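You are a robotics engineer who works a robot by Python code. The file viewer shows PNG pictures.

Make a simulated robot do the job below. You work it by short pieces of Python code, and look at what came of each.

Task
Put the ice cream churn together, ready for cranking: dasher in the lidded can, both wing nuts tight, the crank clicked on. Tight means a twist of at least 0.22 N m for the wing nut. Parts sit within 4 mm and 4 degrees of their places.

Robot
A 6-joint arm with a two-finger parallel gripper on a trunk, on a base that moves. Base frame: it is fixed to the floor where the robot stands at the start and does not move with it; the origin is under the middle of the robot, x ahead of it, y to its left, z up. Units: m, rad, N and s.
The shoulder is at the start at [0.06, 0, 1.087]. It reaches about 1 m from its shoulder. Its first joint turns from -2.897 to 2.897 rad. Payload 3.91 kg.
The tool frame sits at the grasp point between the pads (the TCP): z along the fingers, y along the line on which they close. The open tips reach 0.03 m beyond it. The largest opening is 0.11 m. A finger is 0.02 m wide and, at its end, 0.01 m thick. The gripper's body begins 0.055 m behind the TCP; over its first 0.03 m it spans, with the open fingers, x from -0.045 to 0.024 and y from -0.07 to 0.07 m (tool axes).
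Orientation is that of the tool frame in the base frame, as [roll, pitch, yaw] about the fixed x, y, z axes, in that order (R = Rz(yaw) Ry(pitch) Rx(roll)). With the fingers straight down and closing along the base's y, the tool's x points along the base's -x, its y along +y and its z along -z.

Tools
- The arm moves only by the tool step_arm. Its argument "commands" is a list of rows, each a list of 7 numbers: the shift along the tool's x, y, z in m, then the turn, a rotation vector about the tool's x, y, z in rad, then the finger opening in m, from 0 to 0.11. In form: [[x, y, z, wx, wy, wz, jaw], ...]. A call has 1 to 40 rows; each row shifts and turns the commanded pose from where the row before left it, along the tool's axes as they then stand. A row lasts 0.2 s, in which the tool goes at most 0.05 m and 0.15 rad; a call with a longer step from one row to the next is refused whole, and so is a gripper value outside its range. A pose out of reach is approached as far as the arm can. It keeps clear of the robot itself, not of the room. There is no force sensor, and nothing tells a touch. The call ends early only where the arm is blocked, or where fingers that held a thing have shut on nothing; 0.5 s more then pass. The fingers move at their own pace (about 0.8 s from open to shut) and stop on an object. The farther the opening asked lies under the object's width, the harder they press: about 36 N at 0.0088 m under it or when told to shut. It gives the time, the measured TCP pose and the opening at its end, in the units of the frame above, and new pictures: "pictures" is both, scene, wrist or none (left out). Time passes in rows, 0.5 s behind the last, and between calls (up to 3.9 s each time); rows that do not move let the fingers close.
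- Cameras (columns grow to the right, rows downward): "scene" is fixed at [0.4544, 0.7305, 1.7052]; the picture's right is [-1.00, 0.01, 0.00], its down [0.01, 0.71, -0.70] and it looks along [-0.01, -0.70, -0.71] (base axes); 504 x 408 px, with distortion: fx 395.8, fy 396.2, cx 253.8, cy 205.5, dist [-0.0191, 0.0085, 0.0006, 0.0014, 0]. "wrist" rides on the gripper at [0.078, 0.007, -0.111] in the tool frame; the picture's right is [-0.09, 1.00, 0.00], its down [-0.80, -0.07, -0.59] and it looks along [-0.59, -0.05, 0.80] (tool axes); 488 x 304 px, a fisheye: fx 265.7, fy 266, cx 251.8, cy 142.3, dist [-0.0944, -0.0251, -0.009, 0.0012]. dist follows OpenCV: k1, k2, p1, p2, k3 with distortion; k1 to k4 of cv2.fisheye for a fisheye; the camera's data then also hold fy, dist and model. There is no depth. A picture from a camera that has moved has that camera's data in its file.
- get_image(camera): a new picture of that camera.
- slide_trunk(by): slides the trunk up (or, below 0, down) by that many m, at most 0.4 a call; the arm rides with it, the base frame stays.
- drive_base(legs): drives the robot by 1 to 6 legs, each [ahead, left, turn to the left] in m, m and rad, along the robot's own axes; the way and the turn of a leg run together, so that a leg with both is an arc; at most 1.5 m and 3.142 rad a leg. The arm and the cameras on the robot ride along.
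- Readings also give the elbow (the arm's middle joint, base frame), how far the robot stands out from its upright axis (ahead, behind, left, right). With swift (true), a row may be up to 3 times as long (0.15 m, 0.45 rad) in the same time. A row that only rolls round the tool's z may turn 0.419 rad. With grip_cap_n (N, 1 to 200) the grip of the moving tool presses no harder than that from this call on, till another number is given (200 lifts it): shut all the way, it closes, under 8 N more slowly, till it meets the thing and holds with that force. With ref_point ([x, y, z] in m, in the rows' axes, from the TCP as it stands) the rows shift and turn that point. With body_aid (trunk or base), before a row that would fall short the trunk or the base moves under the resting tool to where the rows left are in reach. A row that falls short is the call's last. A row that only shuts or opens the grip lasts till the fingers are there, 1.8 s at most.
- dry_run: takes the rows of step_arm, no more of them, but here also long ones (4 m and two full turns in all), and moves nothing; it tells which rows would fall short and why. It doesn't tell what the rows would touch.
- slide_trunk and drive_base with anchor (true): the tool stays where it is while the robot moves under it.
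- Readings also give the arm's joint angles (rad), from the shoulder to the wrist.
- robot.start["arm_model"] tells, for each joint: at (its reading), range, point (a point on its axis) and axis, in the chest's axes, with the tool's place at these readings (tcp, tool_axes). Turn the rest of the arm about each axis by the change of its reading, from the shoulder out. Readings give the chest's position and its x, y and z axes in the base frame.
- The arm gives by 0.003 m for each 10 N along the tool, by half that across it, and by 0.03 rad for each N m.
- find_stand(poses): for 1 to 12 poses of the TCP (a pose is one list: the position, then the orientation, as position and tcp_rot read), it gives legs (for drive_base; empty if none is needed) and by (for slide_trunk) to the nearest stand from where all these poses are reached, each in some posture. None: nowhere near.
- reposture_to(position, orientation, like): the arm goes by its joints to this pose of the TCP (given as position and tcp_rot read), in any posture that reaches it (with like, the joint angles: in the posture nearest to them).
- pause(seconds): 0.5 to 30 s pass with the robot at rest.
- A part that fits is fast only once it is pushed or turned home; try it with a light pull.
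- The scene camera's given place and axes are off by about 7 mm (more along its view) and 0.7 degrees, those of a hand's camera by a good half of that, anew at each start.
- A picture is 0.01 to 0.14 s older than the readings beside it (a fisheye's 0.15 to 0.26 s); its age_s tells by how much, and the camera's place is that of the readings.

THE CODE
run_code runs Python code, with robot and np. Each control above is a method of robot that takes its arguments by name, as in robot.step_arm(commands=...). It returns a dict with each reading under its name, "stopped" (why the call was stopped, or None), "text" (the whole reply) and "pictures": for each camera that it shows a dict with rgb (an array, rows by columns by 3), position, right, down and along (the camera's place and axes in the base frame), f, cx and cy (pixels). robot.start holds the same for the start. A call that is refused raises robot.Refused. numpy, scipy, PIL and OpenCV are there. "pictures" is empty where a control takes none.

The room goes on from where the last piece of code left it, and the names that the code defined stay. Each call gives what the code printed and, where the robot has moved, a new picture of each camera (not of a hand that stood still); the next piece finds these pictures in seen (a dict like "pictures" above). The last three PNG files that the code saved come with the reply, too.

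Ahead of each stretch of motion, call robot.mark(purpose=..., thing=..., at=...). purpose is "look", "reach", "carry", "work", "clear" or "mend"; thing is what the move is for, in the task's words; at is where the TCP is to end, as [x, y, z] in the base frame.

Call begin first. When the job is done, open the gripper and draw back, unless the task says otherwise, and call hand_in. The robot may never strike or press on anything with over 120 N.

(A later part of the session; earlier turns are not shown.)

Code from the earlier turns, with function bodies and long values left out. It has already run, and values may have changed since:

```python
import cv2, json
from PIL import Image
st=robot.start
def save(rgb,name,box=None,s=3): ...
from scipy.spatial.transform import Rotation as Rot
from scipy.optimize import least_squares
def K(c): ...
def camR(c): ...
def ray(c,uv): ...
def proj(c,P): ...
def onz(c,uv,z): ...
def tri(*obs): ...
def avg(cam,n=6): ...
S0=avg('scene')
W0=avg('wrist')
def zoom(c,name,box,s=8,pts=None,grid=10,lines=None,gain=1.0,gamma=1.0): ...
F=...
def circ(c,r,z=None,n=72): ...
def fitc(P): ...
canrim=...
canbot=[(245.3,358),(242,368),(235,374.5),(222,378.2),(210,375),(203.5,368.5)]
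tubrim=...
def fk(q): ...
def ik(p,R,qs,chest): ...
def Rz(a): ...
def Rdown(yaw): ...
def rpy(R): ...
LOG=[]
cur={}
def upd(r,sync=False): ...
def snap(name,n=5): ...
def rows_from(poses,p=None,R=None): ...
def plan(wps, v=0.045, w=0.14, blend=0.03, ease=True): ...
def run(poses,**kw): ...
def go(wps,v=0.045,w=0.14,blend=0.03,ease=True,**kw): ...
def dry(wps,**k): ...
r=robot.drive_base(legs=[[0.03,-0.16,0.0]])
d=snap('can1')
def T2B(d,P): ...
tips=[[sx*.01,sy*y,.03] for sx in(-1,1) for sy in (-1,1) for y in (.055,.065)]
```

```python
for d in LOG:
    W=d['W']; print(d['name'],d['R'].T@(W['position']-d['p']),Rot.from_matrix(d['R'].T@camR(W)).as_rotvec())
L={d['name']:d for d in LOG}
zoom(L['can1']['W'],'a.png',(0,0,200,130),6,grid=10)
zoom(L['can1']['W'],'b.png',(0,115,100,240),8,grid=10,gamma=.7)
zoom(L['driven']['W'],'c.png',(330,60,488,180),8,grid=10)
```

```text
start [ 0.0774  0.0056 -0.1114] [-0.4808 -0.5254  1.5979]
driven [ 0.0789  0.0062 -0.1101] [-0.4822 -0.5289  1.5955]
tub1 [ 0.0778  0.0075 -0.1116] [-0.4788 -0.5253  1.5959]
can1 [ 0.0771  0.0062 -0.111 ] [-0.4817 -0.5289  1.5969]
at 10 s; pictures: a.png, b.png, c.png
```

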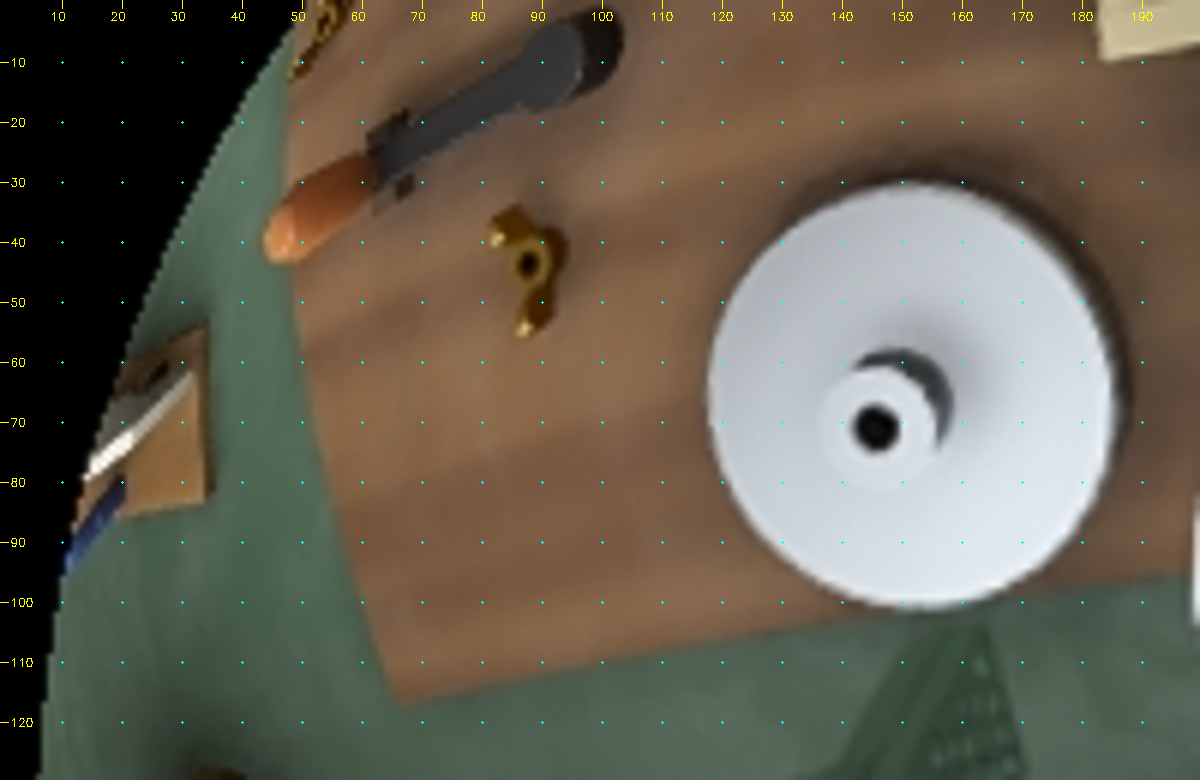

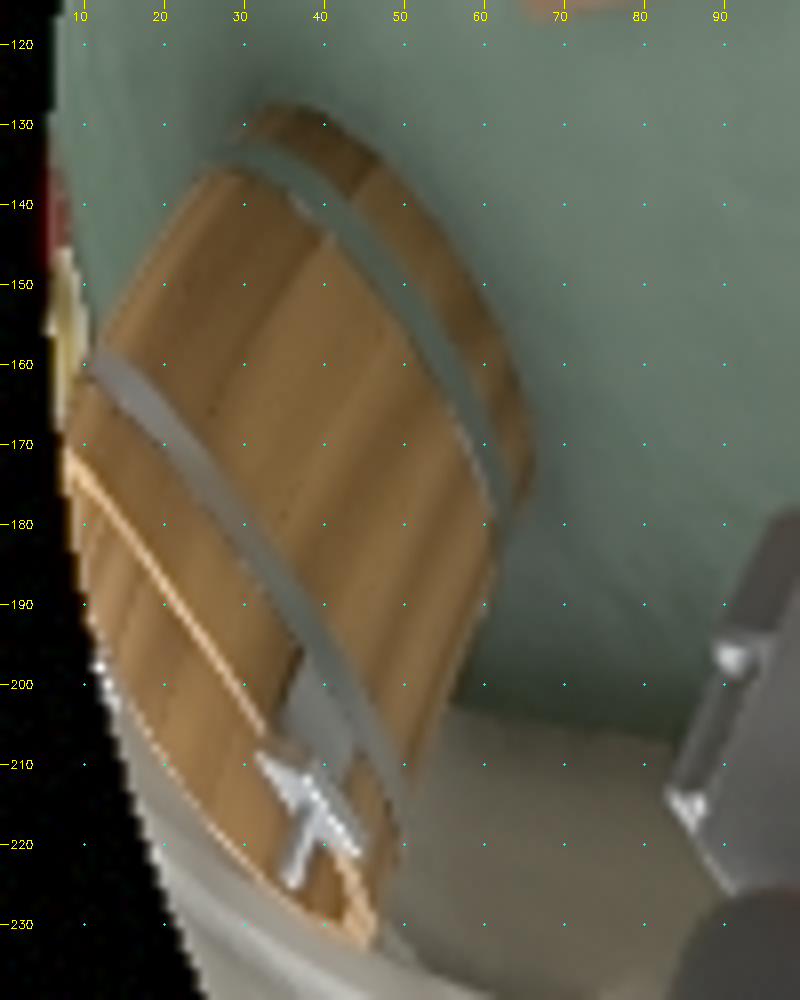

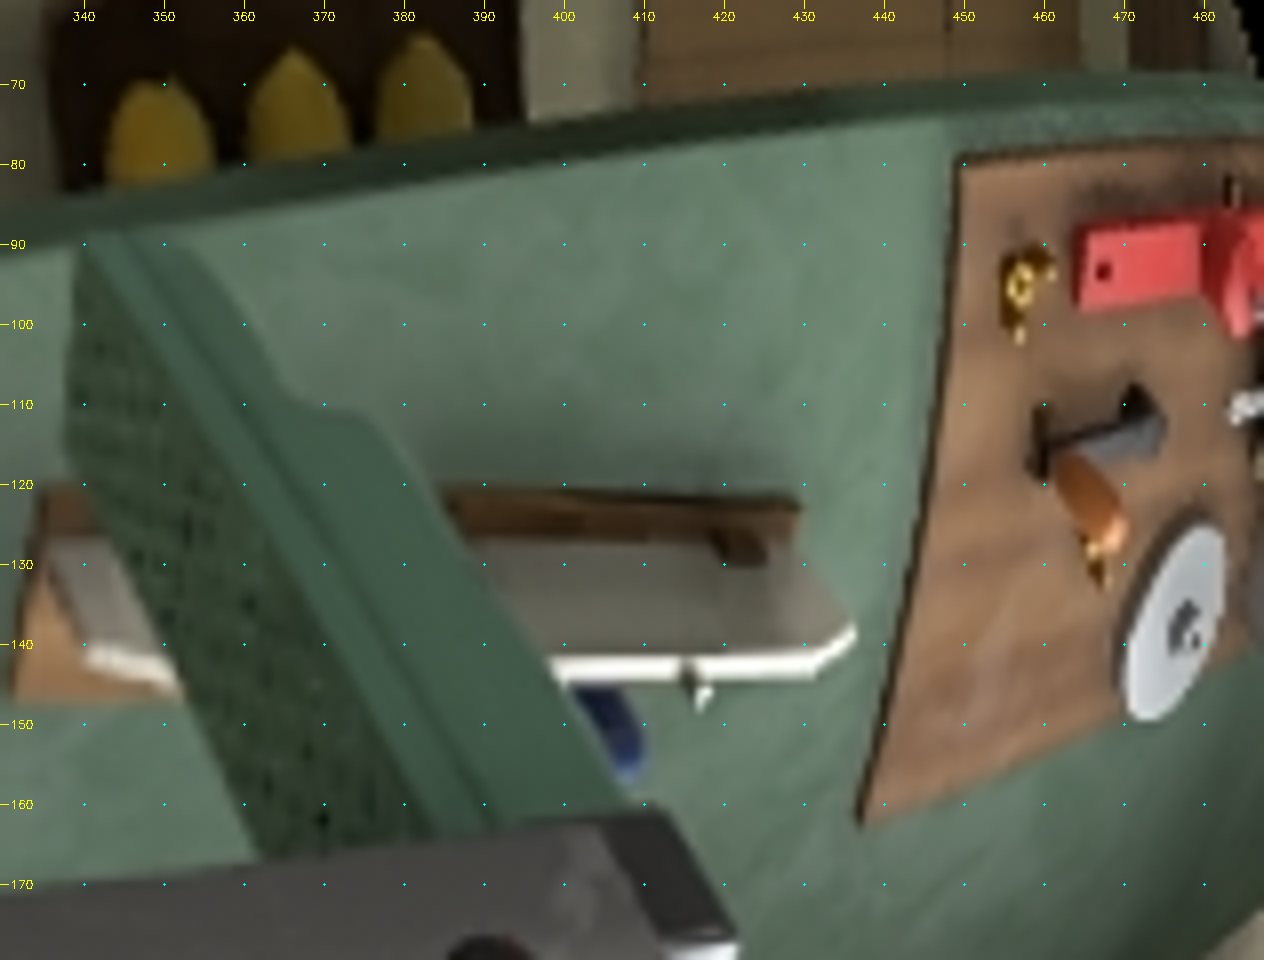

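```python
def tile(items,name,s=8,grid=10,**kw):
    ims=[]
    for it in items:
        c,box=it[:2]; k=dict(kw); k.update(it[2] if len(it)>2 else {}); ss=k.pop('s',s)
        zoom(c,'/tmp/_t.png',box,ss,grid=grid,**k); ims.append(np.array(Image.open('/tmp/_t.png')))
    H=max(i.shape[0] for i in ims)
    Image.fromarray(np.hstack([np.pad(i,((0,H-i.shape[0]),(0,6),(0,0))) for i in ims])).save(name)
tile([(W0,(140,90,185,140)),(W0,(325,78,370,128))],'a.png',s=14,gamma=.7)
tile([(L['driven']['S'],(305,15,340,55),dict(pts=T2B(L['driven'],tips))),(L['tub1']['S'],(140,110,175,150),dict(pts=T2B(L['tub1'],tips))),(L['can1']['S'],(210,300,245,345),dict(pts=T2B(L['can1'],tips)))],'b.png',s=13,gamma=.6)
zoom(L['tub1']['W'],'c.png',(190,25,320,125),9,gamma=.7)
```

```text
at 10 s; pictures: _t.png, b.png, c.png
```

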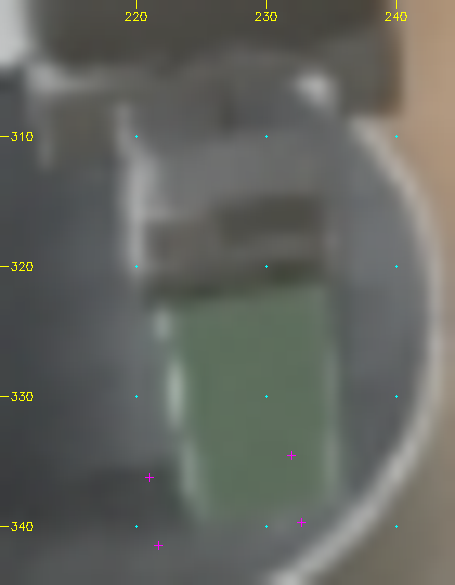

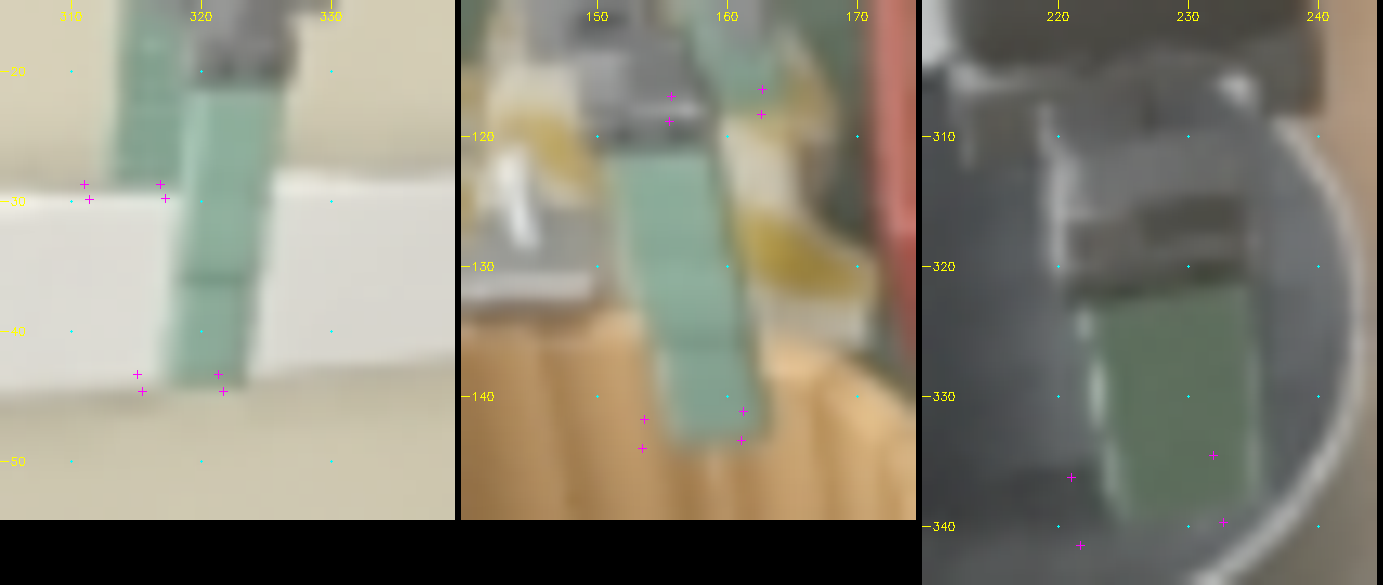

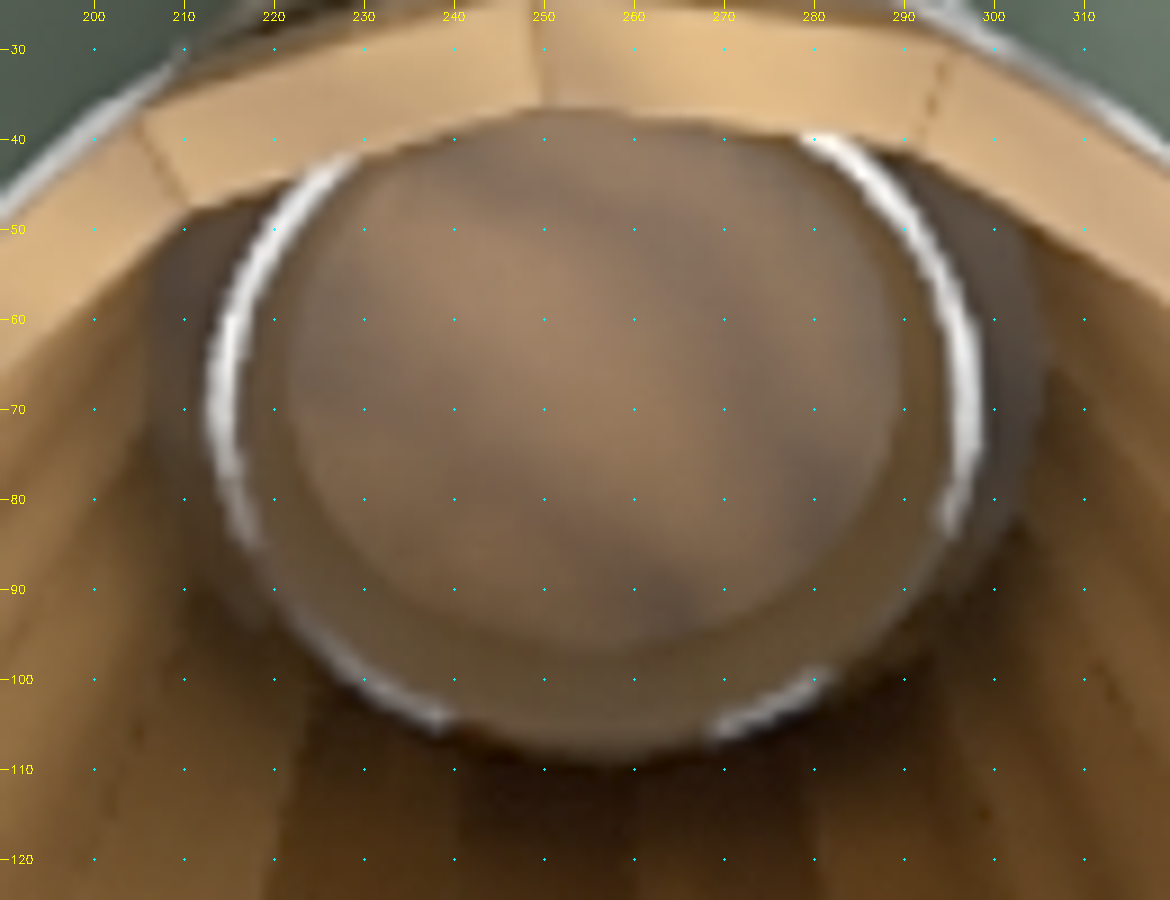

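```python
for i in range(3):
    r=robot.get_image(camera='wrist'); p=r['pictures']['wrist']; print(p['position'],p['along'],p['right'],[k for k in r])
print(L['can1']['W']['position'],seen['wrist']['position'] if 'wrist' in seen else None)
for d in LOG: print(d['W']['position'],d['W']['right'],d['W']['down'],d['W']['along'],d['p'],rpy(d['R']))
def zoomim(c,box,s=8,pts=None,grid=10,lines=None,gain=1.0,gamma=1.0,uv=None):
    x0,y0,x1,y1=box=[int(b) for b in box]
    rgb=c['rgb']
    if gain!=1 or gamma!=1: rgb=np.clip(255*(rgb/255.)**gamma*gain,0,255).astype(np.uint8)
    im=np.array(Image.fromarray(rgb).crop(box).resize((int((x1-x0)*s),int((y1-y0)*s)),Image.BICUBIC))
    f=lambda u,v:(int(round((u-x0+.5)*s-.5)),int(round((v-y0+.5)*s-.5)))
    if grid:
        for u in range((x0//grid+1)*grid,x1,grid):
            X=f(u,0)[0]; cv2.line(im,(X,0),(X,8),(255,255,0),1); cv2.putText(im,str(u),(X-12,20),0,0.38,(255,255,0),1)
            for v in range((y0//grid+1)*grid,y1,grid): cv2.circle(im,f(u,v),1,(0,255,255),-1)
        for v in range((y0//grid+1)*grid,y1,grid):
            Y=f(0,v)[1]; cv2.line(im,(0,Y),(8,Y),(255,255,0),1); cv2.putText(im,str(v),(10,Y+4),0,0.38,(255,255,0),1)
    if pts is not None:
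        for p in proj(c,np.array(pts).reshape(-1,3)): cv2.drawMarker(im,f(*p),(255,0,255),cv2.MARKER_CROSS,9,1)
    if uv is not None:
        for p in uv: cv2.circle(im,f(*p),2,(255,0,0),-1)
    if lines is not None:
        for Ln in lines:
            q=proj(c,np.array(Ln)); cv2.polylines(im,[np.array([f(*p) for p in q],np.int32)],False,(0,255,0),1,cv2.LINE_AA)
    return im
def zoom(c,name,box,s=8,**k): Image.fromarray(zoomim(c,box,s,**k)).save(name)
def tile(items,name,s=8,**kw):
    ims=[]
    for it in items:
        k=dict(kw); k.update(it[2] if len(it)>2 else {}); ss=k.pop('s',s); ims.append(zoomim(it[0],it[1],ss,**k))
    H=max(i.shape[0] for i in ims)
    Image.fromarray(np.hstack([np.pad(i,((0,H-i.shape[0]),(0,6),(0,0))) for i in ims])).save(name)
tile([(W0,(140,90,185,140)),(L['tub1']['W'],(325,78,370,128))],'a.png',s=14,gamma=.7)
zoom(L['tub1']['W'],'b.png',(340,0,488,60),8)
```

```text
[0.4328 0.334  1.168 ] [ 0.5959  0.0378 -0.8022] [-0.0725  0.9974 -0.0069] ['stopped', 'text', 'taken', 'pictures']
[0.4328 0.334  1.168 ] [ 0.5959  0.0378 -0.8022] [-0.0725  0.9974 -0.0069] ['stopped', 'text', 'taken', 'pictures']
[0.4328 0.334  1.168 ] [ 0.5959  0.0378 -0.8022] [-0.0725  0.9974 -0.0069] ['stopped', 'text', 'taken', 'pictures']
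[0.4328 0.334  1.168 ] [0.4328 0.334  1.168 ]
[ 0.129  -0.4184  1.3052] [0.0881 0.9961 0.0007] [ 0.8017 -0.0713  0.5935] [ 0.5912 -0.0517 -0.8049] [ 0.2064 -0.4239  1.1938] [ 3.141  0.    -3.141]
[ 0.1573 -0.5801  1.3058] [0.089  0.9961 0.001 ] [ 0.7997 -0.0721  0.596 ] [ 0.5937 -0.0522 -0.803 ] [ 0.2362 -0.5861  1.1957] [3.139 0.    3.14 ]
[ 0.6316 -0.1869  1.217 ] [-0.0334  0.9995 -0.0021] [0.8032 0.0281 0.5951] [ 0.5947  0.0182 -0.8036] [ 0.7101 -0.185   1.1056] [-3.141  0.003 -3.021]
[0.4328 0.334  1.168 ] [-0.0725  0.9974 -0.0069] [0.7997 0.0624 0.5971] [ 0.5959  0.0378 -0.8022] [0.5101 0.3397 1.0571] [-3.136  0.001 -2.98 ]
at 10 s; pictures: a.png, b.png
```

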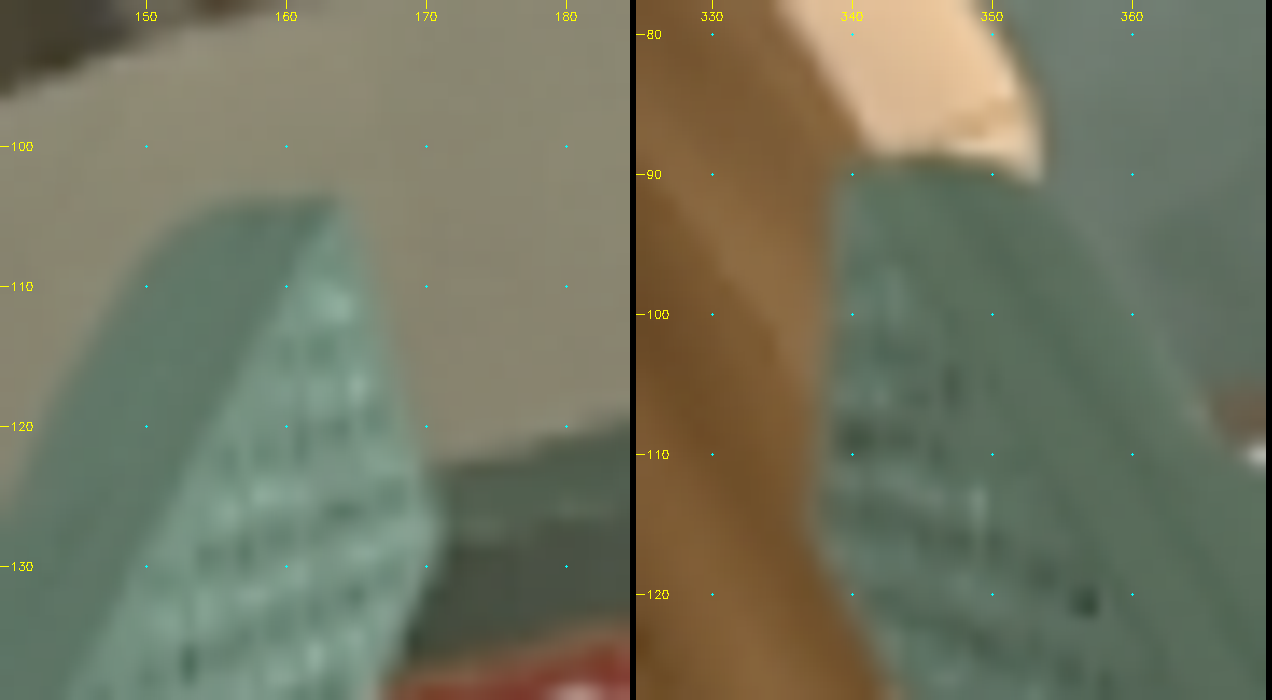

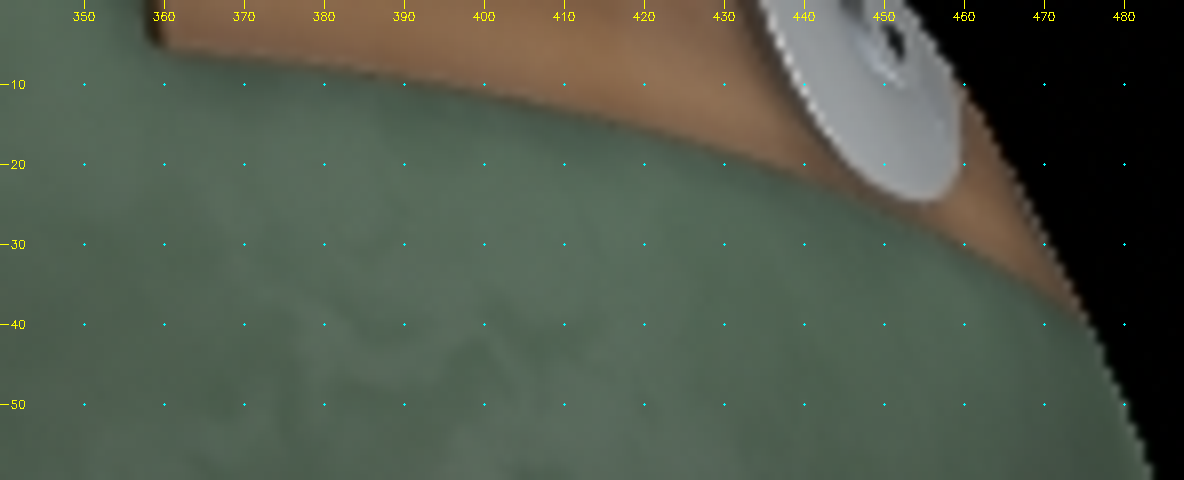

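```python
from scipy.ndimage import map_coordinates
def mount():
    ts=[d['R'].T@(d['W']['position']-d['p']) for d in LOG]; Rs=Rot.from_matrix([d['R'].T@camR(d['W']) for d in LOG])
    return np.mean(ts,0),Rs.mean().as_matrix()
def toolpose(d):
    t,Rm=MN; R=camR(d['W'])@Rm.T; return d['W']['position']-R@t,R
def setcam(c,p,R):
    c=dict(c); c['position']=p; c['right'],c['down'],c['along']=R.T; return c
rv=lambda v:Rot.from_rotvec(v).as_matrix()
CAL=dict(s=np.zeros(6),w=np.zeros(6),v={})
def Scam(c=None,x=None):
    x=CAL['s'] if x is None else x; c=S0 if c is None else c
    return setcam(c,S0['position']+x[:3],rv(x[3:])@camR(S0))
def Tpose(d,dv=None):
    dv=CAL['v'].get(d['name'],np.zeros(6)) if dv is None else dv
    p,R=toolpose(d); return p+dv[:3],rv(dv[3:])@R
def Wcam(d,x=None,dv=None):
    x=CAL['w'] if x is None else x; p,R=Tpose(d,dv)
    return setcam(d['W'],p+R@(MN[0]+x[:3]),R@rv(x[3:])@MN[1])
def Wtool(d=None,x=None):
    x=CAL['w'] if x is None else x
    return setcam(W0 if d is None else d['W'],MN[0]+x[:3],rv(x[3:])@MN[1])
def edgepts(c,P,mode='ridge',hw=4,ch=None,thr=8):
    g=c['rgb'].astype(float); g=g.mean(2) if ch is None else g@np.array(ch,float)
    uv=proj(c,P); t=np.gradient(uv,axis=0); n=np.c_[t[:,1],-t[:,0]]; n/=np.linalg.norm(n,axis=1)[:,None]
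    if np.mean(np.sum(n*(uv-uv.mean(0)),1))<0: n=-n
    s=np.arange(-hw,hw+.01,.1); out=[]
    for p,m in zip(uv,n):
        q=p+s[:,None]*m; v=map_coordinates(g,[q[:,1],q[:,0]],order=3,mode='nearest')
        f={'ridge':v-np.median(v),'dark':np.median(v)-v,'fall':-np.gradient(v)*10,'rise':np.gradient(v)*10,'any':abs(np.gradient(v))*10}[mode]
        i=f.argmax()
        if f[i]>thr and 1<i<len(s)-2: out.append(q[i])
    return np.array(out)
PTS={'boardA':{'S':(287.3,221.0),'start':(409.5,87.0),'driven':(449.8,80.0)},
'boardB':{'S':(186.6,234.0),'driven':(437.5,163),'can1':(65.6,117.4),'tub1':(360.3,6.0)},
'hole1':{'S':F['hole1'][0],'start':F['hole1'][1],'driven':(467.4,93.4)},
'hole2':{'S':F['hole2'][0],'start':F['hole2'][1]},
'lidhole':{'S':F['lidhole'][0],'start':F['lidhole'][1],'driven':(478.7,139.6),'can1':(145.6,70.9),'tub1':(451.3,4.6)},
'nut2':{'S':(235.4,259.7),'can1':(87.7,43.4)},
'nut1':{'S':F['nut1'][0],'start':F['nut1'][1],'driven':(457.0,95.2)},
'crankhub':{'S':(256.4,261.8),'start':(447.3,123.2),'can1':(89.7,10.5)},
'dc2':{'S':F['dc2'][0],'start':F['dc2'][1],'can1':(183,9.9)},
'studNtop':{'S':(137.6,170.2),'can1':(35.5,225)},
'studNbase':{'S':(138.8,178),'can1':(39.3,215.8)}}
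TW=[([.01,-.055,.03],(164.2,103.5)),([-.01,-.055,.03],(171.5,128)),([.01,.055,.03],(338.8,89)),([-.01,.055,.03],(336.8,115.5))]
TS=[('start',[0,.064,.029],(337.6,67.3)),('driven',[0,.064,.029],(320.4,44.2)),('tub1',[0,.064,.029],(159.3,143.7)),('can1',[0,.064,.029],(230.2,339.2)),('start',[0,-.055,.03],(331.3,49.6)),('driven',[0,-.055,.03],(315.7,29.1))]
MN=mount()
c=L['can1']['W']
rim0=[(200,95),(208,68),(228,48),(260,40),(292,47),(312,66),(320.5,95),(312,122),(290,141),(260,147.5),(230,141),(208,121)]
cc,rr,_=fitc(onz(c,rim0,0.97)); rimW=edgepts(c,circ([*cc,.97],rr,n=40),'ridge')
cc,rr,_=fitc(onz(S0,canrim,0.97)); rimS=edgepts(S0,circ([*cc,.97],rr,n=40)[:22],'ridge',hw=2)
CIR={'canrim':dict(x=[.53,.345,.97,.05],obs={'can1':rimW,'S':rimS})}
XP={}; EXTRA=[]
def BA(verbose=True,sp=.0004,sr=.001):
    global MN
    MN=mount(); L={d['name']:d for d in LOG}
    views=sorted({v for o in PTS.values() for v in o if v!='S'}|{v for o in CIR.values() for v in o['obs'] if v!='S'}|{t[0] for t in TS})
    pn=list(PTS); cn=list(CIR)
    for k in pn:
        if k not in XP: XP[k]=tri(*[(Scam() if v=='S' else Wcam(L[v]),uv) for v,uv in PTS[k].items()])[0]
    x0=np.r_[CAL['s'],CAL['w'],np.concatenate([CAL['v'].get(v,np.zeros(6)) for v in views]),np.concatenate([XP[k] for k in pn]),np.concatenate([CIR[k]['x'] for k in cn])]
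    a=12+6*len(views); b=a+3*len(pn)
    def f(x,rep=False):
        dv=dict(zip(views,x[12:a].reshape(-1,6))); P=dict(zip(pn,x[a:b].reshape(-1,3))); C=dict(zip(cn,x[b:].reshape(-1,4)))
        cams={v:Wcam(L[v],x[6:12],dv[v]) for v in views}; cams['S']=Scam(None,x[:6]); res=[]
        res+=[x[:3]/.006,x[3:6]/.009,x[6:9]/.003,x[9:12]/.005]+[np.r_[u[:3]/sp,u[3:]/sr] for u in dv.values()]
        for v,cam in cams.items():
            ks=[k for k in pn if v in PTS[k]]
            if ks:
                e=proj(cam,np.array([P[k] for k in ks]))-np.array([PTS[k][v] for k in ks]); res.append(e.ravel()/.35)
                if rep: print(v,{k:tuple(map(float,ee.round(1))) for k,ee in zip(ks,e) if abs(ee).max()>.55},'rms',np.sqrt((e**2).mean()).round(2))
        e=proj(Wtool(None,x[6:12]),np.array([t[0] for t in TW]))-np.array([t[1] for t in TW]); res.append(e.ravel()/1.0)
        if rep: print('TW',e.round(1).tolist())
        Q=[]
        for v,q,uv in TS: p,R=Tpose(L[v],dv[v]); Q.append(p+R@q)
        e=proj(cams['S'],np.array(Q))-np.array([t[2] for t in TS]); res.append(e.ravel()/.4)
        if rep: print('TS',e.round(1).tolist())
        for k in cn:
            for v,uv in CIR[k]['obs'].items():
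                q=onz(cams[v],np.array(uv),C[k][2]); dq=q[:,:2]-C[k][:2]; nn=np.linalg.norm(dq,axis=1)
                e=(nn-C[k][3])*cams[v]['f']/np.linalg.norm(q-cams[v]['position'],axis=1)*.85
                res.append(e/.3*min(1,np.sqrt(8/len(e))))
                if rep: print(k,v,'mean',e.mean().round(2),'sd',e.std().round(2))
        for g in EXTRA: res.append(np.atleast_1d(g(P,C)))
        return np.concatenate(res)
    s=least_squares(f,x0,x_scale=1e-3,loss='soft_l1',f_scale=2.0,max_nfev=25); x=s.x
    sd=np.sqrt(np.diag(np.linalg.pinv(s.jac.T@s.jac)))
    CAL['s'],CAL['w']=x[:6],x[6:12]; CAL['v']=dict(zip(views,x[12:a].reshape(-1,6)))
    XP.update(dict(zip(pn,x[a:b].reshape(-1,3))))
    for k,u in zip(cn,x[b:].reshape(-1,4)): CIR[k]['x']=u
    if verbose:
        f(x,True); print('scene',x[:6],sd[:6]); print('wrist',x[6:12],sd[6:12],MN[0])
        for k,u in zip(pn,sd[a:b].reshape(-1,3)): print(k,XP[k],(u*1000).round(1))
        for k,u in zip(cn,sd[b:].reshape(-1,4)): print(k,CIR[k]['x'],(u*1000).round(1))
BA()
```

```text
can1 {} rms 0.12
driven {} rms 0.17
start {} rms 0.11
tub1 {} rms 0.16
S {} rms 0.14
TW [[0.9, -0.5], [0.8, 0.8], [-0.5, -0.2], [-0.5, 0.5]]
TS [[-0.2, -0.1], [0.1, -0.6], [0.3, -0.2], [0.2, -0.1], [-0.0, 0.3], [0.2, 0.1]]
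canrim can1 mean -0.01 sd 0.17
canrim S mean 0.02 sd 0.12
scene [ 0.0028  0.0006 -0.0009  0.     -0.0066 -0.0012] [0.0023 0.0013 0.0032 0.0026 0.0029 0.0011]
wrist [ 0.0024  0.0003 -0.0031 -0.0042 -0.0017  0.0024] [0.0006 0.0005 0.0007 0.002  0.0026 0.0011] [ 0.0778  0.0064 -0.111 ]
boardA [ 0.3557 -0.0656  0.8273] [1.1 1.2 1.3]
boardB [ 0.6498 -0.0163  0.8305] [1.  1.  1.1]
hole1 [0.3811 0.0284 0.8467] [1.  1.3 1.4]
hole2 [0.344  0.2577 0.8544] [1.1 1.4 2. ]
lidhole [0.5534 0.199  0.8599] [0.9 1.  1.4]
nut2 [0.5062 0.0864 0.8409] [1.5 5.5 7.2]
nut1 [ 0.3943 -0.0258  0.8393] [1.  1.3 1.3]
crankhub [0.4495 0.1001 0.8508] [0.9 1.3 1.6]
dc2 [0.4714 0.2527 0.8573] [0.9 0.9 2. ]
studNtop [ 0.7569 -0.0593  1.0374] [1.7 2.3 1.8]
studNbase [ 0.7605 -0.0609  1.0084] [1.8 2.4 2. ]
canrim [0.5293 0.3472 0.9783 0.0501] [0.7 0.5 1.1 0.2]
at 10 s; pictures: none, as the robot has not moved
```

```python
c=Wcam(L['tub1']); Sc=Scam()
seat=[(221.7,66),(224,52),(232,42.5),(222.8,76),(230,87.5),(242,95),(256,97.2),(270,94.5),(282,86),(288.5,76),(289.7,65),(286,51),(278,42)]
ring=[(227,43),(220,50),(215,61),(214,70),(216,82),(228,98),(237,104),(272,104.5),(280,100.5),(295,82),(297,70),(295.5,59),(290,48.5),(283,41)]
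for z in(0.83,0.835,0.84,0.85,0.86): print(z,fitc(onz(c,seat,z)),fitc(onz(c,ring,z)))
outer=[(248.5,23),(204.5,37),(171.5,66.5),(159.5,101),(295.5,29.5),(333,53.5),(352.5,85),(348,147.5),(177,159),(168,134)]
inner=[(250,36.5),(210.8,47.8),(182.3,72),(170.5,102),(291.5,42),(324,59.5),(184.5,157.5),(336.5,146.5)]
for z in (0.995,1.0,1.005): print(z,fitc(onz(c,outer[:7],z)),fitc(onz(c,inner,z)),fitc(onz(Sc,tubrim,z)))
a,b=onz(Sc,(144.6,128.3),1.008),onz(Sc,(138.8,178),1.008); print(a,b,(a+b)/2,np.linalg.norm(a-b))
print(fitc(onz(Sc,canbot,.83)))
c=Wcam(L['can1']); print(onz(c,(257,49.8),.833),fitc(onz(c,[(247.5,51),(267,51),(257,42.5),(257,60)],.845)),fitc(onz(c,[(252.5,50),(261.5,50),(257,45.8),(257,54)],.833)))
```

```text
0.83 (array([ 0.7729, -0.1757]), np.float64(0.0541021085973384), np.float64(0.00046878198459873933)) (array([ 0.7808, -0.1752]), np.float64(0.06581306967224429), np.float64(0.0003032741930276012))
0.835 (array([ 0.7711, -0.1758]), np.float64(0.05340856190013197), np.float64(0.0004627725663790489)) (array([ 0.7789, -0.1753]), np.float64(0.06496939761791184), np.float64(0.00029938645518566386))
0.84 (array([ 0.7693, -0.176 ]), np.float64(0.0527150152029252), np.float64(0.00045676314815936125)) (array([ 0.7769, -0.1755]), np.float64(0.06412572556357801), np.float64(0.0002954987173437319))
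0.85 (array([ 0.7656, -0.1762]), np.float64(0.051327921808507336), np.float64(0.0004447443117199717)) (array([ 0.773 , -0.1758]), np.float64(0.06243838145490465), np.float64(0.00028772324165985026))
0.86 (array([ 0.7619, -0.1765]), np.float64(0.049940828414092586), np.float64(0.00043272547528060346)) (array([ 0.7692, -0.1761]), np.float64(0.06075103734622924), np.float64(0.000279947765976001))
0.995 (array([ 0.7736, -0.1753]), np.float64(0.103551725692314), np.float64(0.00027956111338537027)) (array([ 0.7751, -0.1752]), np.float64(0.09279143109430033), np.float64(0.0006258201370076104)) (array([ 0.7736, -0.182 ]), np.float64(0.10252414927096762), np.float64(0.0008316932277288194))
1.0 (array([ 0.7704, -0.1756]), np.float64(0.10125097919743441), np.float64(0.0002733497320933203)) (array([ 0.7718, -0.1754]), np.float64(0.09072976038415279), np.float64(0.0006119154581911035)) (array([ 0.7714, -0.1755]), np.float64(0.10180146794744642), np.float64(0.0008258307146833569))
1.005 (array([ 0.7672, -0.1758]), np.float64(0.09895023270255628), np.float64(0.000267138350801271)) (array([ 0.7686, -0.1757]), np.float64(0.0886680896740072), np.float64(0.0005980107793746302)) (array([ 0.7692, -0.1691]), np.float64(0.10107878662392286), np.float64(0.0008199682016378937))
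[ 0.7878 -0.2925  1.008 ] [ 0.7605 -0.0619  1.008 ] [ 0.7742 -0.1772  1.008 ] 0.23220541162170194
(array([0.5288, 0.3453]), np.float64(0.05103389623037785), np.float64(0.0003991910082323705))
[0.5301 0.3468 0.833 ] (array([0.5286, 0.3468]), np.float64(0.01229552043503691), np.float64(0.00012739756269122628)) (array([0.5302, 0.3468]), np.float64(0.00591229872752465), np.float64(1.764995353685581e-05))
at 10 s; pictures: none, as the robot has not moved
```

```python
def actual():
    W=robot.get_image(camera='wrist')['pictures']['wrist']; return toolpose(dict(W=W))
def offs():
    p,R=actual(); return p-cur['cp'],R@cur['cR'].T
def comp(p,R,o): return np.array(p)-o[0],o[1].T@R
o=offs(); print(o[0],Rot.from_matrix(o[1]).as_rotvec())
robot.mark(purpose='reach',thing='can',at=[0.5293,0.3472,0.967])
p1,R1=comp([.5293,.3472,1.025],Rdown(.16),o); p2,_=comp([.5293,.3472,.967],Rdown(.16),o)
go([(p1,R1,None),(p2,R1,None)],v=.02,blend=.008)
d=snap('can2'); print(toolpose(d)[0])
zoom(Wcam(d),'a.png',(100,0,400,200),4,grid=20,lines=[circ([.5293,.3472,.9783],.0501)])
```

```text
[ 0.001   0.0016 -0.0028] [-0.0055 -0.0036  0.0008]
t 11.3 p [0.5278 0.3497 1.0013] err mm [-0.5  4.1 31.5] rot err [0.121  0.0071 0.0078] w 0.1098 q [-0.93   0.988  0.     0.895  0.091  1.168  0.731] chest [ 0.0263 -0.163   1.0875]
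[0.5283 0.35   1.0002]
at 11 s; pictures: scene, wrist, a.png
```

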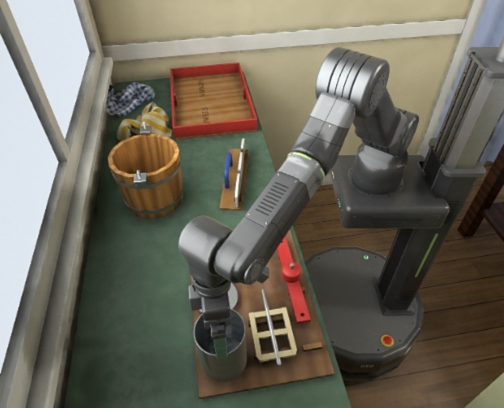

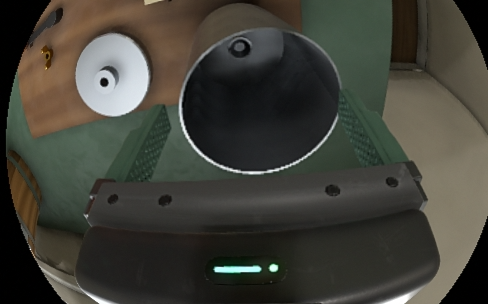

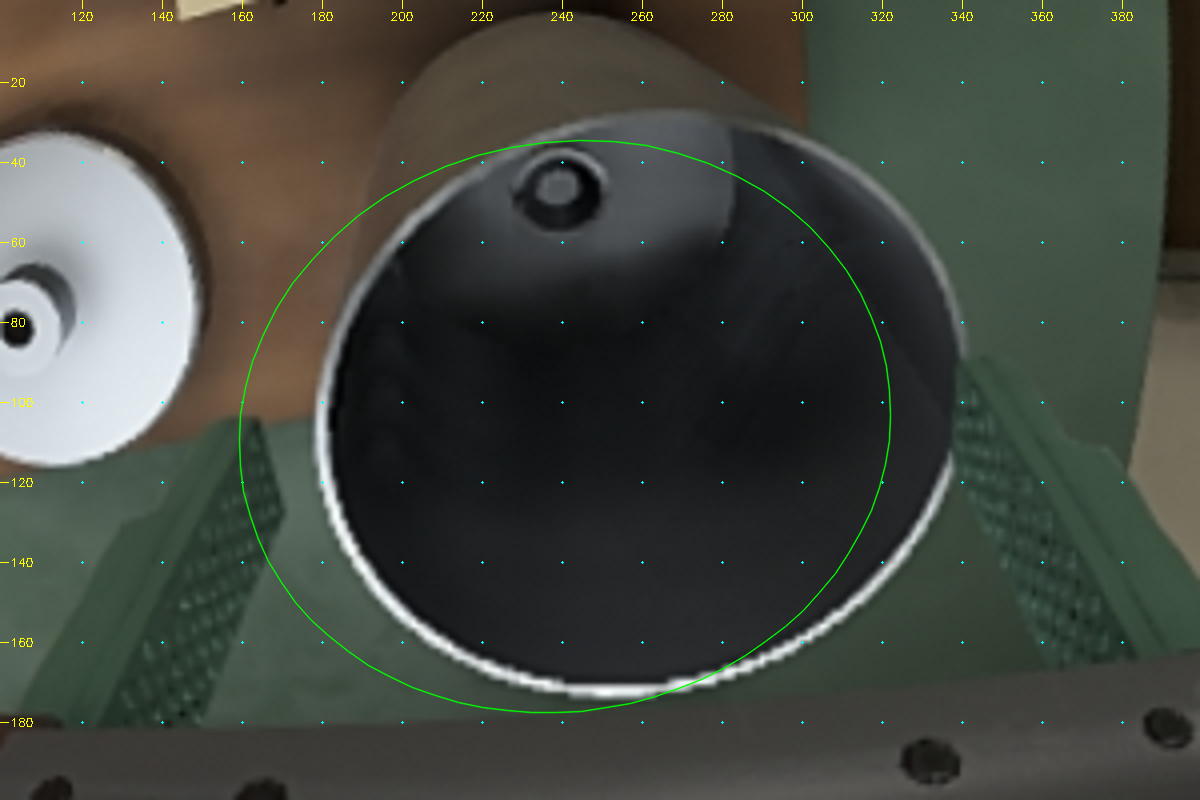

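```python
print(cur['r']['text'])
robot.mark(purpose='mend',thing='can',at=[0.5293,0.3472,1.02])
p1,R1=comp([.5293,.3472,1.02],Rdown(.16),o)
go([(p1,R1,None)],v=.01)
d=snap('can3'); print(toolpose(d)[0])
zoom(Wcam(d),'a.png',(100,0,400,200),4,grid=20,lines=[circ([.5293,.3472,.9783],.0501)])
```

```text
time_s: 11.3
position: [0.5278, 0.3497, 1.0013]
tcp_rot: [3.015, 0.01, -2.975]
gripper_width: 0.1098
joint angles: [-0.93, 0.988, 0.0, 0.895, 0.091, 1.168, 0.731]
elbow: [0.2864, 0.1068, 1.3634]
joints allow a turn about the tool's z of: [2.094, -3.665]
trunk travel left (down, up): [-0.502, 0.038]
robot x, y, heading: [0.0322, -0.1582, -0.002]
stands out: [0.552, 0.28, 0.582, 0.28]
chest position: [0.0263, -0.163, 1.0875]
chest axes: [[1.0, -0.0011, 0.0028], [0.0011, 1.0, 0.0019], [-0.0028, -0.0019, 1.0]]
t 13.1 p [0.5269 0.3488 1.0225] err mm [-1.4  3.2 -0.3] rot err [0.0051 0.0032 0.0033] w 0.1098 q [-0.955  0.981  0.     0.843  0.01   1.312  0.789] chest [ 0.0307 -0.1585  1.0869]
[0.5267 0.3475 1.0214]
at 13 s; pictures: scene, wrist, a.png
```

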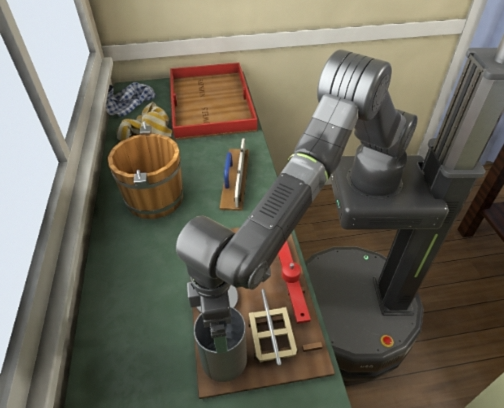

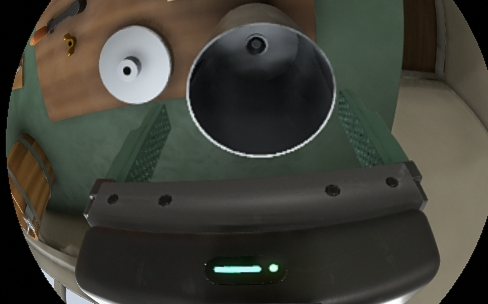

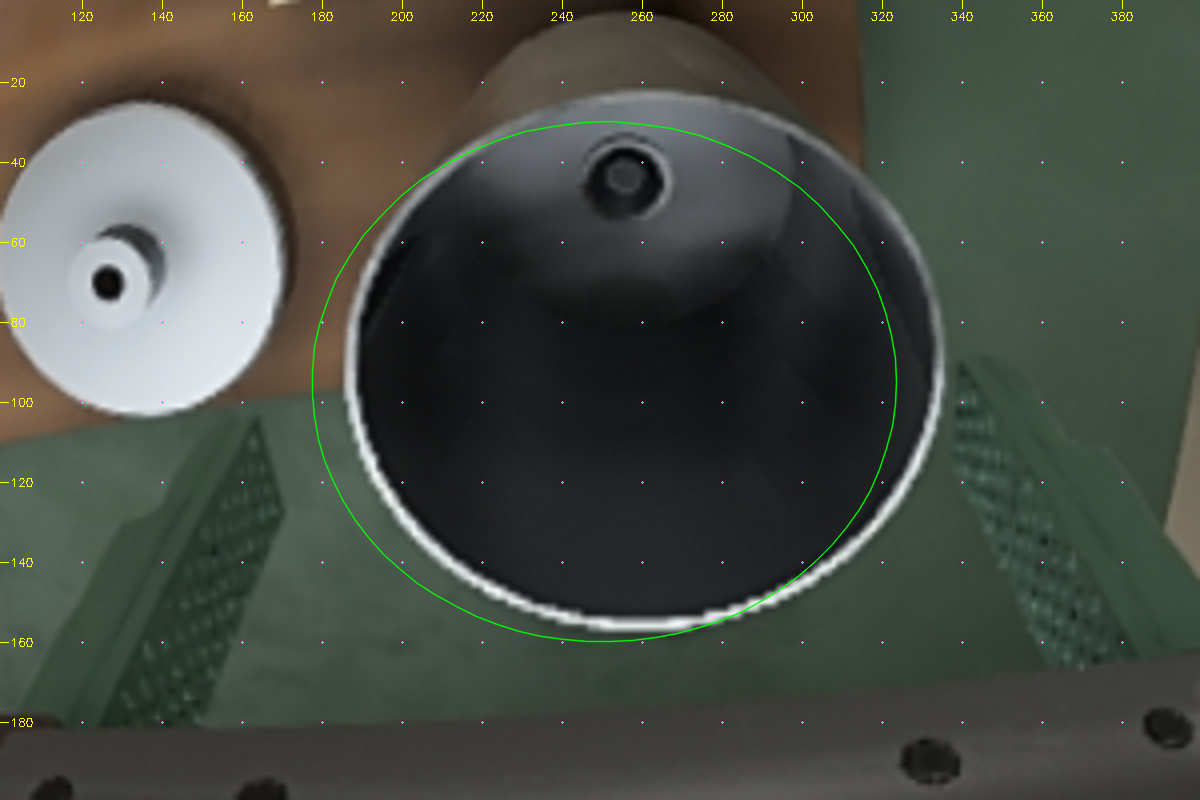

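```python
def blob(c,uv,r=4,dark=True,it=4):
    g=c['rgb'].astype(float).mean(2); uv=np.array(uv,float)
    s=np.arange(-r,r+.01,.25); X,Y=np.meshgrid(s,s); m=(X**2+Y**2)<=r*r
    for _ in range(it):
        v=map_coordinates(g,[uv[1]+Y,uv[0]+X],order=1,mode='nearest'); v=-v if dark else v
        hi=v[m].max(); lo=np.percentile(v[m],25); wt=np.clip(v-(lo+.45*(hi-lo)),0,.3*(hi-lo))*m
        uv=uv+np.array([(wt*X).sum(),(wt*Y).sum()])/wt.sum()
    return uv
def rimfit(c,ctr,r,z,mode='ridge',hw=(14,4),sel=slice(None),**k):
    for h in hw:
        e=edgepts(c,circ([ctr[0],ctr[1],z],r,n=60)[sel],mode,hw=h,**k); P=onz(c,e,z)
        ctr,r,sd=fitc(P)
        for _ in range(3):
            dd=abs(np.linalg.norm(P[:,:2]-ctr,axis=1)-r); ok=dd<max(2*sd,1e-4); ctr,r,sd=fitc(P[ok])
    return ctr,r,sd,e[ok]
L={d['name']:d for d in LOG}
for v in ('can1','can2','can3'):
    c=Wcam(L[v])
    for k,r in (('lidhole',7),('nut2',3.5)):
        u=proj(c,XP[k]); b=blob(c,u,r); print(v,k,u,b); PTS[k][v]=tuple(b)
c=Wcam(L['can3']); ctr,r,sd,e=rimfit(c,[.524,.353],.05,.9783); print(ctr,r,sd)
CIR['canrim3']=dict(x=[*ctr,.9783,r],obs={'can3':e})
EXTRA.append(lambda P,C:(C['canrim3'][2:]-C['canrim'][2:])/.00005)
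CIR['lid']=dict(x=[.5534,.199,.842,.054],obs={})
for v in ('can1','can2','can3'):
    ct,r,sd,e=rimfit(Wcam(L[v]),[.5534,.199],.054,.842,'fall',hw=(5,2)); print(v,ct,r,sd); CIR['lid']['obs'][v]=e
BA()
p,R=Tpose(L['can3']); print('can in tool',R.T@(CIR['canrim3']['x'][:3]-p)); print(CAL['v'])
for d in LOG: print(d['name'],(toolpose(d)[0]-d['p'])*1000)
```

```text
can1 lidhole [145.4055  70.8189] [145.5855  70.9396]
can1 nut2 [87.5472 43.4081] [87.6238 43.5668]
can2 lidhole [99.8791 85.2781] [103.7312  81.8401]
can2 nut2 [43.1114 59.3101] [47.0879 55.8941]
can3 lidhole [126.6311  72.2342] [126.5445  70.3919]
can3 nut2 [69.6425 44.6225] [69.6307 43.2412]
[0.5247 0.3543] 0.05021842014539542 9.796620997568907e-05
can1 [0.5553 0.1975] 0.053783233596158435 0.00025544794508207836
can2 [0.5514 0.2036] 0.05270680503111933 0.0002021523828315178
can3 [0.5526 0.1974] 0.05405826179891426 0.0003271859751718708
can1 {} rms 0.13
can2 {'nut2': (-0.8, 0.1)} rms 0.38
can3 {} rms 0.13
driven {} rms 0.16
start {} rms 0.12
tub1 {} rms 0.14
S {} rms 0.17
TW [[1.0, -0.8], [0.8, 0.5], [-0.7, -0.2], [-0.7, 0.5]]
TS [[-0.3, -0.0], [0.0, -0.6], [0.1, -0.5], [0.1, -0.1], [-0.1, 0.3], [0.3, 0.1]]
canrim can1 mean -0.05 sd 0.18
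canrim S mean 0.03 sd 0.11
canrim3 can3 mean 0.03 sd 0.12
lid can1 mean -0.01 sd 0.18
lid can2 mean -0.13 sd 0.14
lid can3 mean 0.15 sd 0.23
scene [ 0.0011  0.0009  0.0009  0.0012 -0.0055  0.0007] [0.0025 0.0013 0.0032 0.0026 0.0028 0.0012]
wrist [ 0.0021  0.0005 -0.004  -0.004   0.0005  0.0007] [0.0006 0.0005 0.0007 0.0019 0.0024 0.0011] [ 0.0778  0.0063 -0.1107]
boardA [ 0.3544 -0.0651  0.8275] [1.  1.2 1.3]
boardB [ 0.6486 -0.0157  0.83  ] [0.9 1.  1.1]
hole1 [0.3796 0.0289 0.8469] [1.  1.3 1.4]
hole2 [0.3421 0.2581 0.8547] [1.  1.4 1.9]
lidhole [0.5517 0.1999 0.8596] [0.8 0.9 1.4]
nut2 [0.5059 0.0824 0.8344] [1.4 5.1 6.4]
nut1 [ 0.3929 -0.0252  0.8394] [1.  1.3 1.3]
crankhub [0.4478 0.1006 0.8509] [0.8 1.3 1.5]
dc2 [0.4695 0.2533 0.8572] [0.8 0.9 2. ]
studNtop [ 0.7565 -0.0591  1.0367] [1.7 2.3 1.8]
studNbase [ 0.7601 -0.0608  1.0075] [1.8 2.4 1.9]
canrim [0.5275 0.348  0.9786 0.0501] [0.7 0.5 1.  0.2]
canrim3 [0.525  0.3551 0.9786 0.0501] [0.6 0.6 1.  0.2]
lid [0.5547 0.1966 0.838  0.0545] [2.4 3.  6.6 1.2]
can in tool [0.0008 0.0067 0.0426]
{'can1': array([-0.0017,  0.0002, -0.0002,  0.0006,  0.001 , -0.0006]), 'can2': array([ 0.0002, -0.0026,  0.0026, -0.0045, -0.0004,  0.0002]), 'can3': array([ 0.0005,  0.0005, -0.0007,  0.0012, -0.0004,  0.0004]), 'driven': array([-0.0001,  0.0002, -0.    ,  0.0005,  0.0002,  0.0006]), 'start': array([-0.    , -0.0001,  0.0001, -0.0001, -0.0003, -0.0004]), 'tub1': array([ 0.0001,  0.0001, -0.0002, -0.0002, -0.0002, -0.0002])}
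start [ 0.256  -0.4564  0.6356]
driven [-0.8981 -0.023  -0.4174]
tub1 [-0.4645  1.3061  0.7887]
can1 [0.8673 0.0516 0.4851]
can2 [ 0.4532  0.4315 -0.7284]
can3 [-0.2648 -1.0827 -0.7287]
at 13 s; pictures: none, as the robot has not moved
```

```python
for k in PTS: PTS[k].pop('can2',None)
CIR['lid']['obs'].pop('can2')
robot.mark(purpose='reach',thing='can',at=[0.525,0.355,0.967])
go([(cur['cp']+R@np.array([.0008,.0067,0])+[0,0,-.007],Rdown(.16),None)],v=.006)
d=snap('can4'); c=Wcam(d); ctr,r,sd,e=rimfit(c,[.525,.355],.05,.9786); p,R=Tpose(d)
print(ctr,r,R.T@(np.r_[ctr,.9786]-p),p)
```

```text
t 14.0 p [0.5254 0.3525 1.0158] err mm [-1.   0.4 -0.1] rot err [-0.0042 -0.0027  0.0016] w 0.1098 q [-0.965  0.995  0.     0.836 -0.003  1.311  0.803] chest [ 0.0306 -0.1583  1.0869]
[0.5245 0.3558] 0.04986060230483852 [0.0004 0.0028 0.0377] [0.5252 0.3531 1.0163]
at 14 s; pictures: scene, wrist
```

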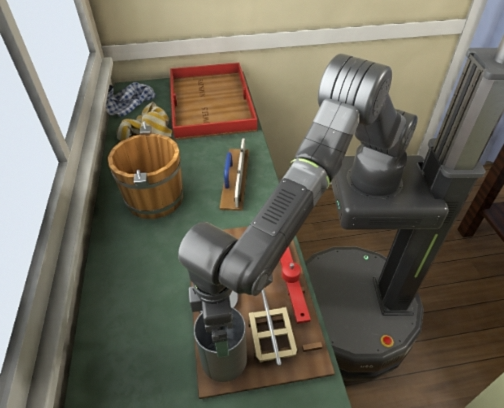

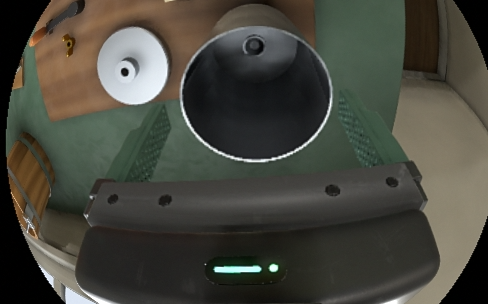

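```python
p1=cur['cp']+R@np.array([.0004,.0028,0])+[0,0,-.002]
go([(p1,None,None),(p1+[0,0,-.012],None,None)],v=.004,blend=0)
d=snap('can5'); c=Wcam(d); ctr,r,sd,e=rimfit(c,[.525,.355],.05,.9786); p,R=Tpose(d)
print(ctr,r,R.T@(np.r_[ctr,.9786]-p),p)
zoom(c,'a.png',(100,0,400,200),4,grid=20)
```

```text
t 15.2 p [0.5249 0.3568 0.9998] err mm [-0.7  2.  -2. ] rot err [-0.0042 -0.0027  0.0016] w 0.1098 q [-0.969  1.016  0.     0.84  -0.003  1.286  0.808] chest [ 0.0307 -0.1584  1.0869]
[0.5246 0.3558] 0.0499304359971695 [-0.0005 -0.0022  0.0241] [0.5237 0.3578 1.0027]
at 15 s; pictures: scene, wrist, a.png
```

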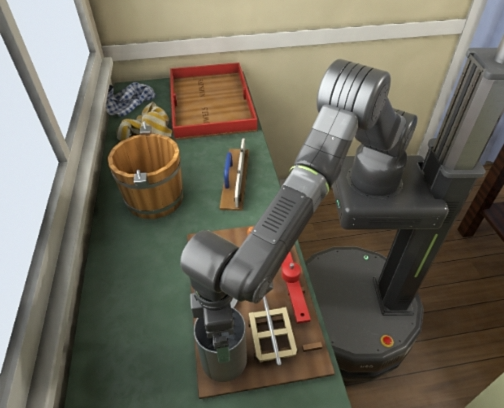

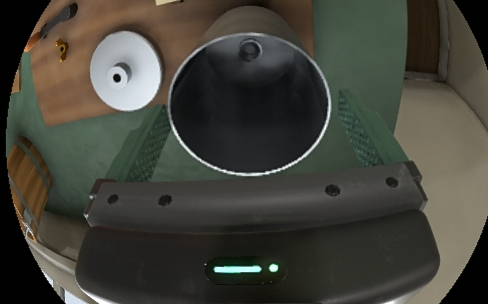

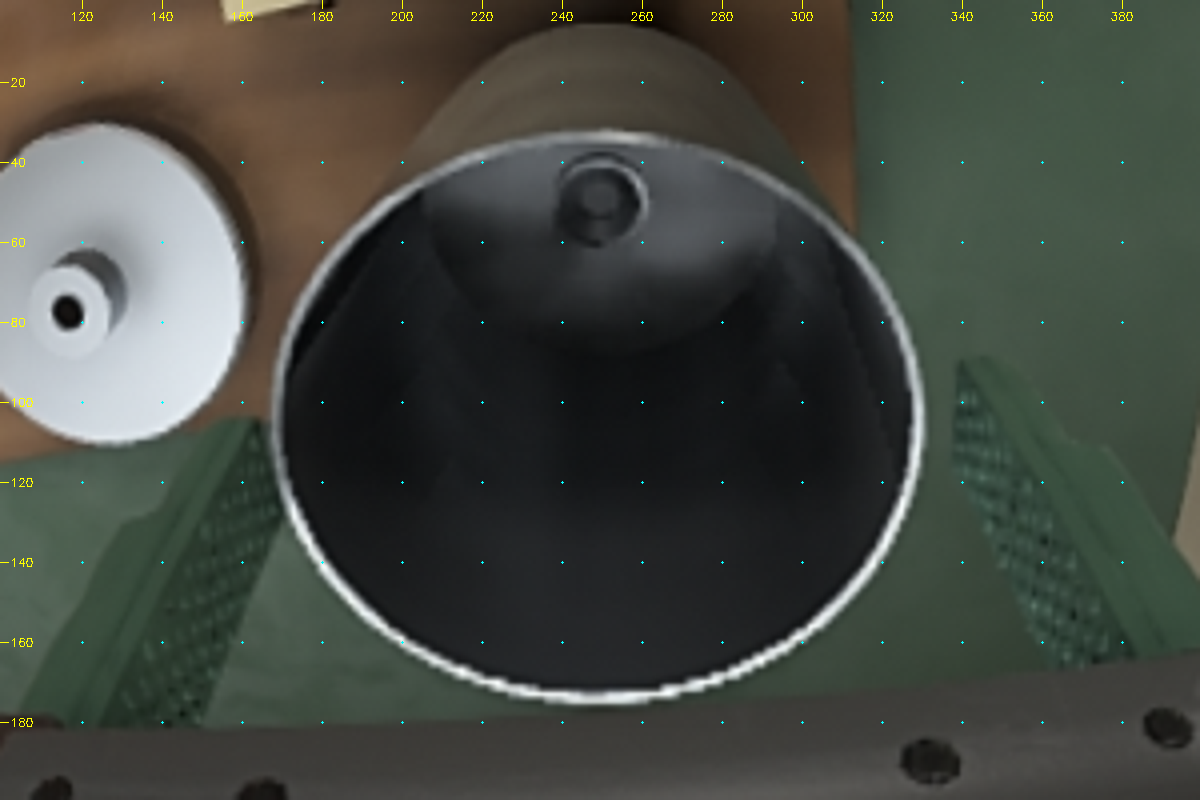

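```python
def grip(j,n=1,**kw): return run([(cur['cp'],cur['cR'],j)]*n,**kw)
p1=cur['cp']+R@np.array([-.0005,-.0018,0])+[0,0,-.036]
run(plan([(p1,None,None)],v=.012)+[(p1,cur['cR'],0.092)])
d=snap('can6'); c=Wcam(d); ctr,r,sd,e=rimfit(c,[.525,.355],.05,.9786,sel=slice(10,50),hw=(8,3)); p,R=Tpose(d)
print(ctr,r,R.T@(np.r_[ctr,.9786]-p),p,p-cur['cp'])
zoom(c,'a.png',(100,0,400,200),4,grid=20,pts=[[*ctr,.834]])
```

```text
t 17.0 p [0.5263 0.3559 0.9661] err mm [-0.   2.8  0.3] rot err [-0.0045 -0.0007  0.0016] w 0.1025 q [-0.965  1.058  0.     0.866 -0.002  1.22   0.803] chest [ 0.0307 -0.1584  1.0869]
[0.5245 0.3553] 0.049622070792765594 [ 0.0012 -0.     -0.0145] [0.5257 0.3555 0.9641] [-0.0006  0.0023 -0.0018]
at 17 s; pictures: scene, wrist, a.png
```

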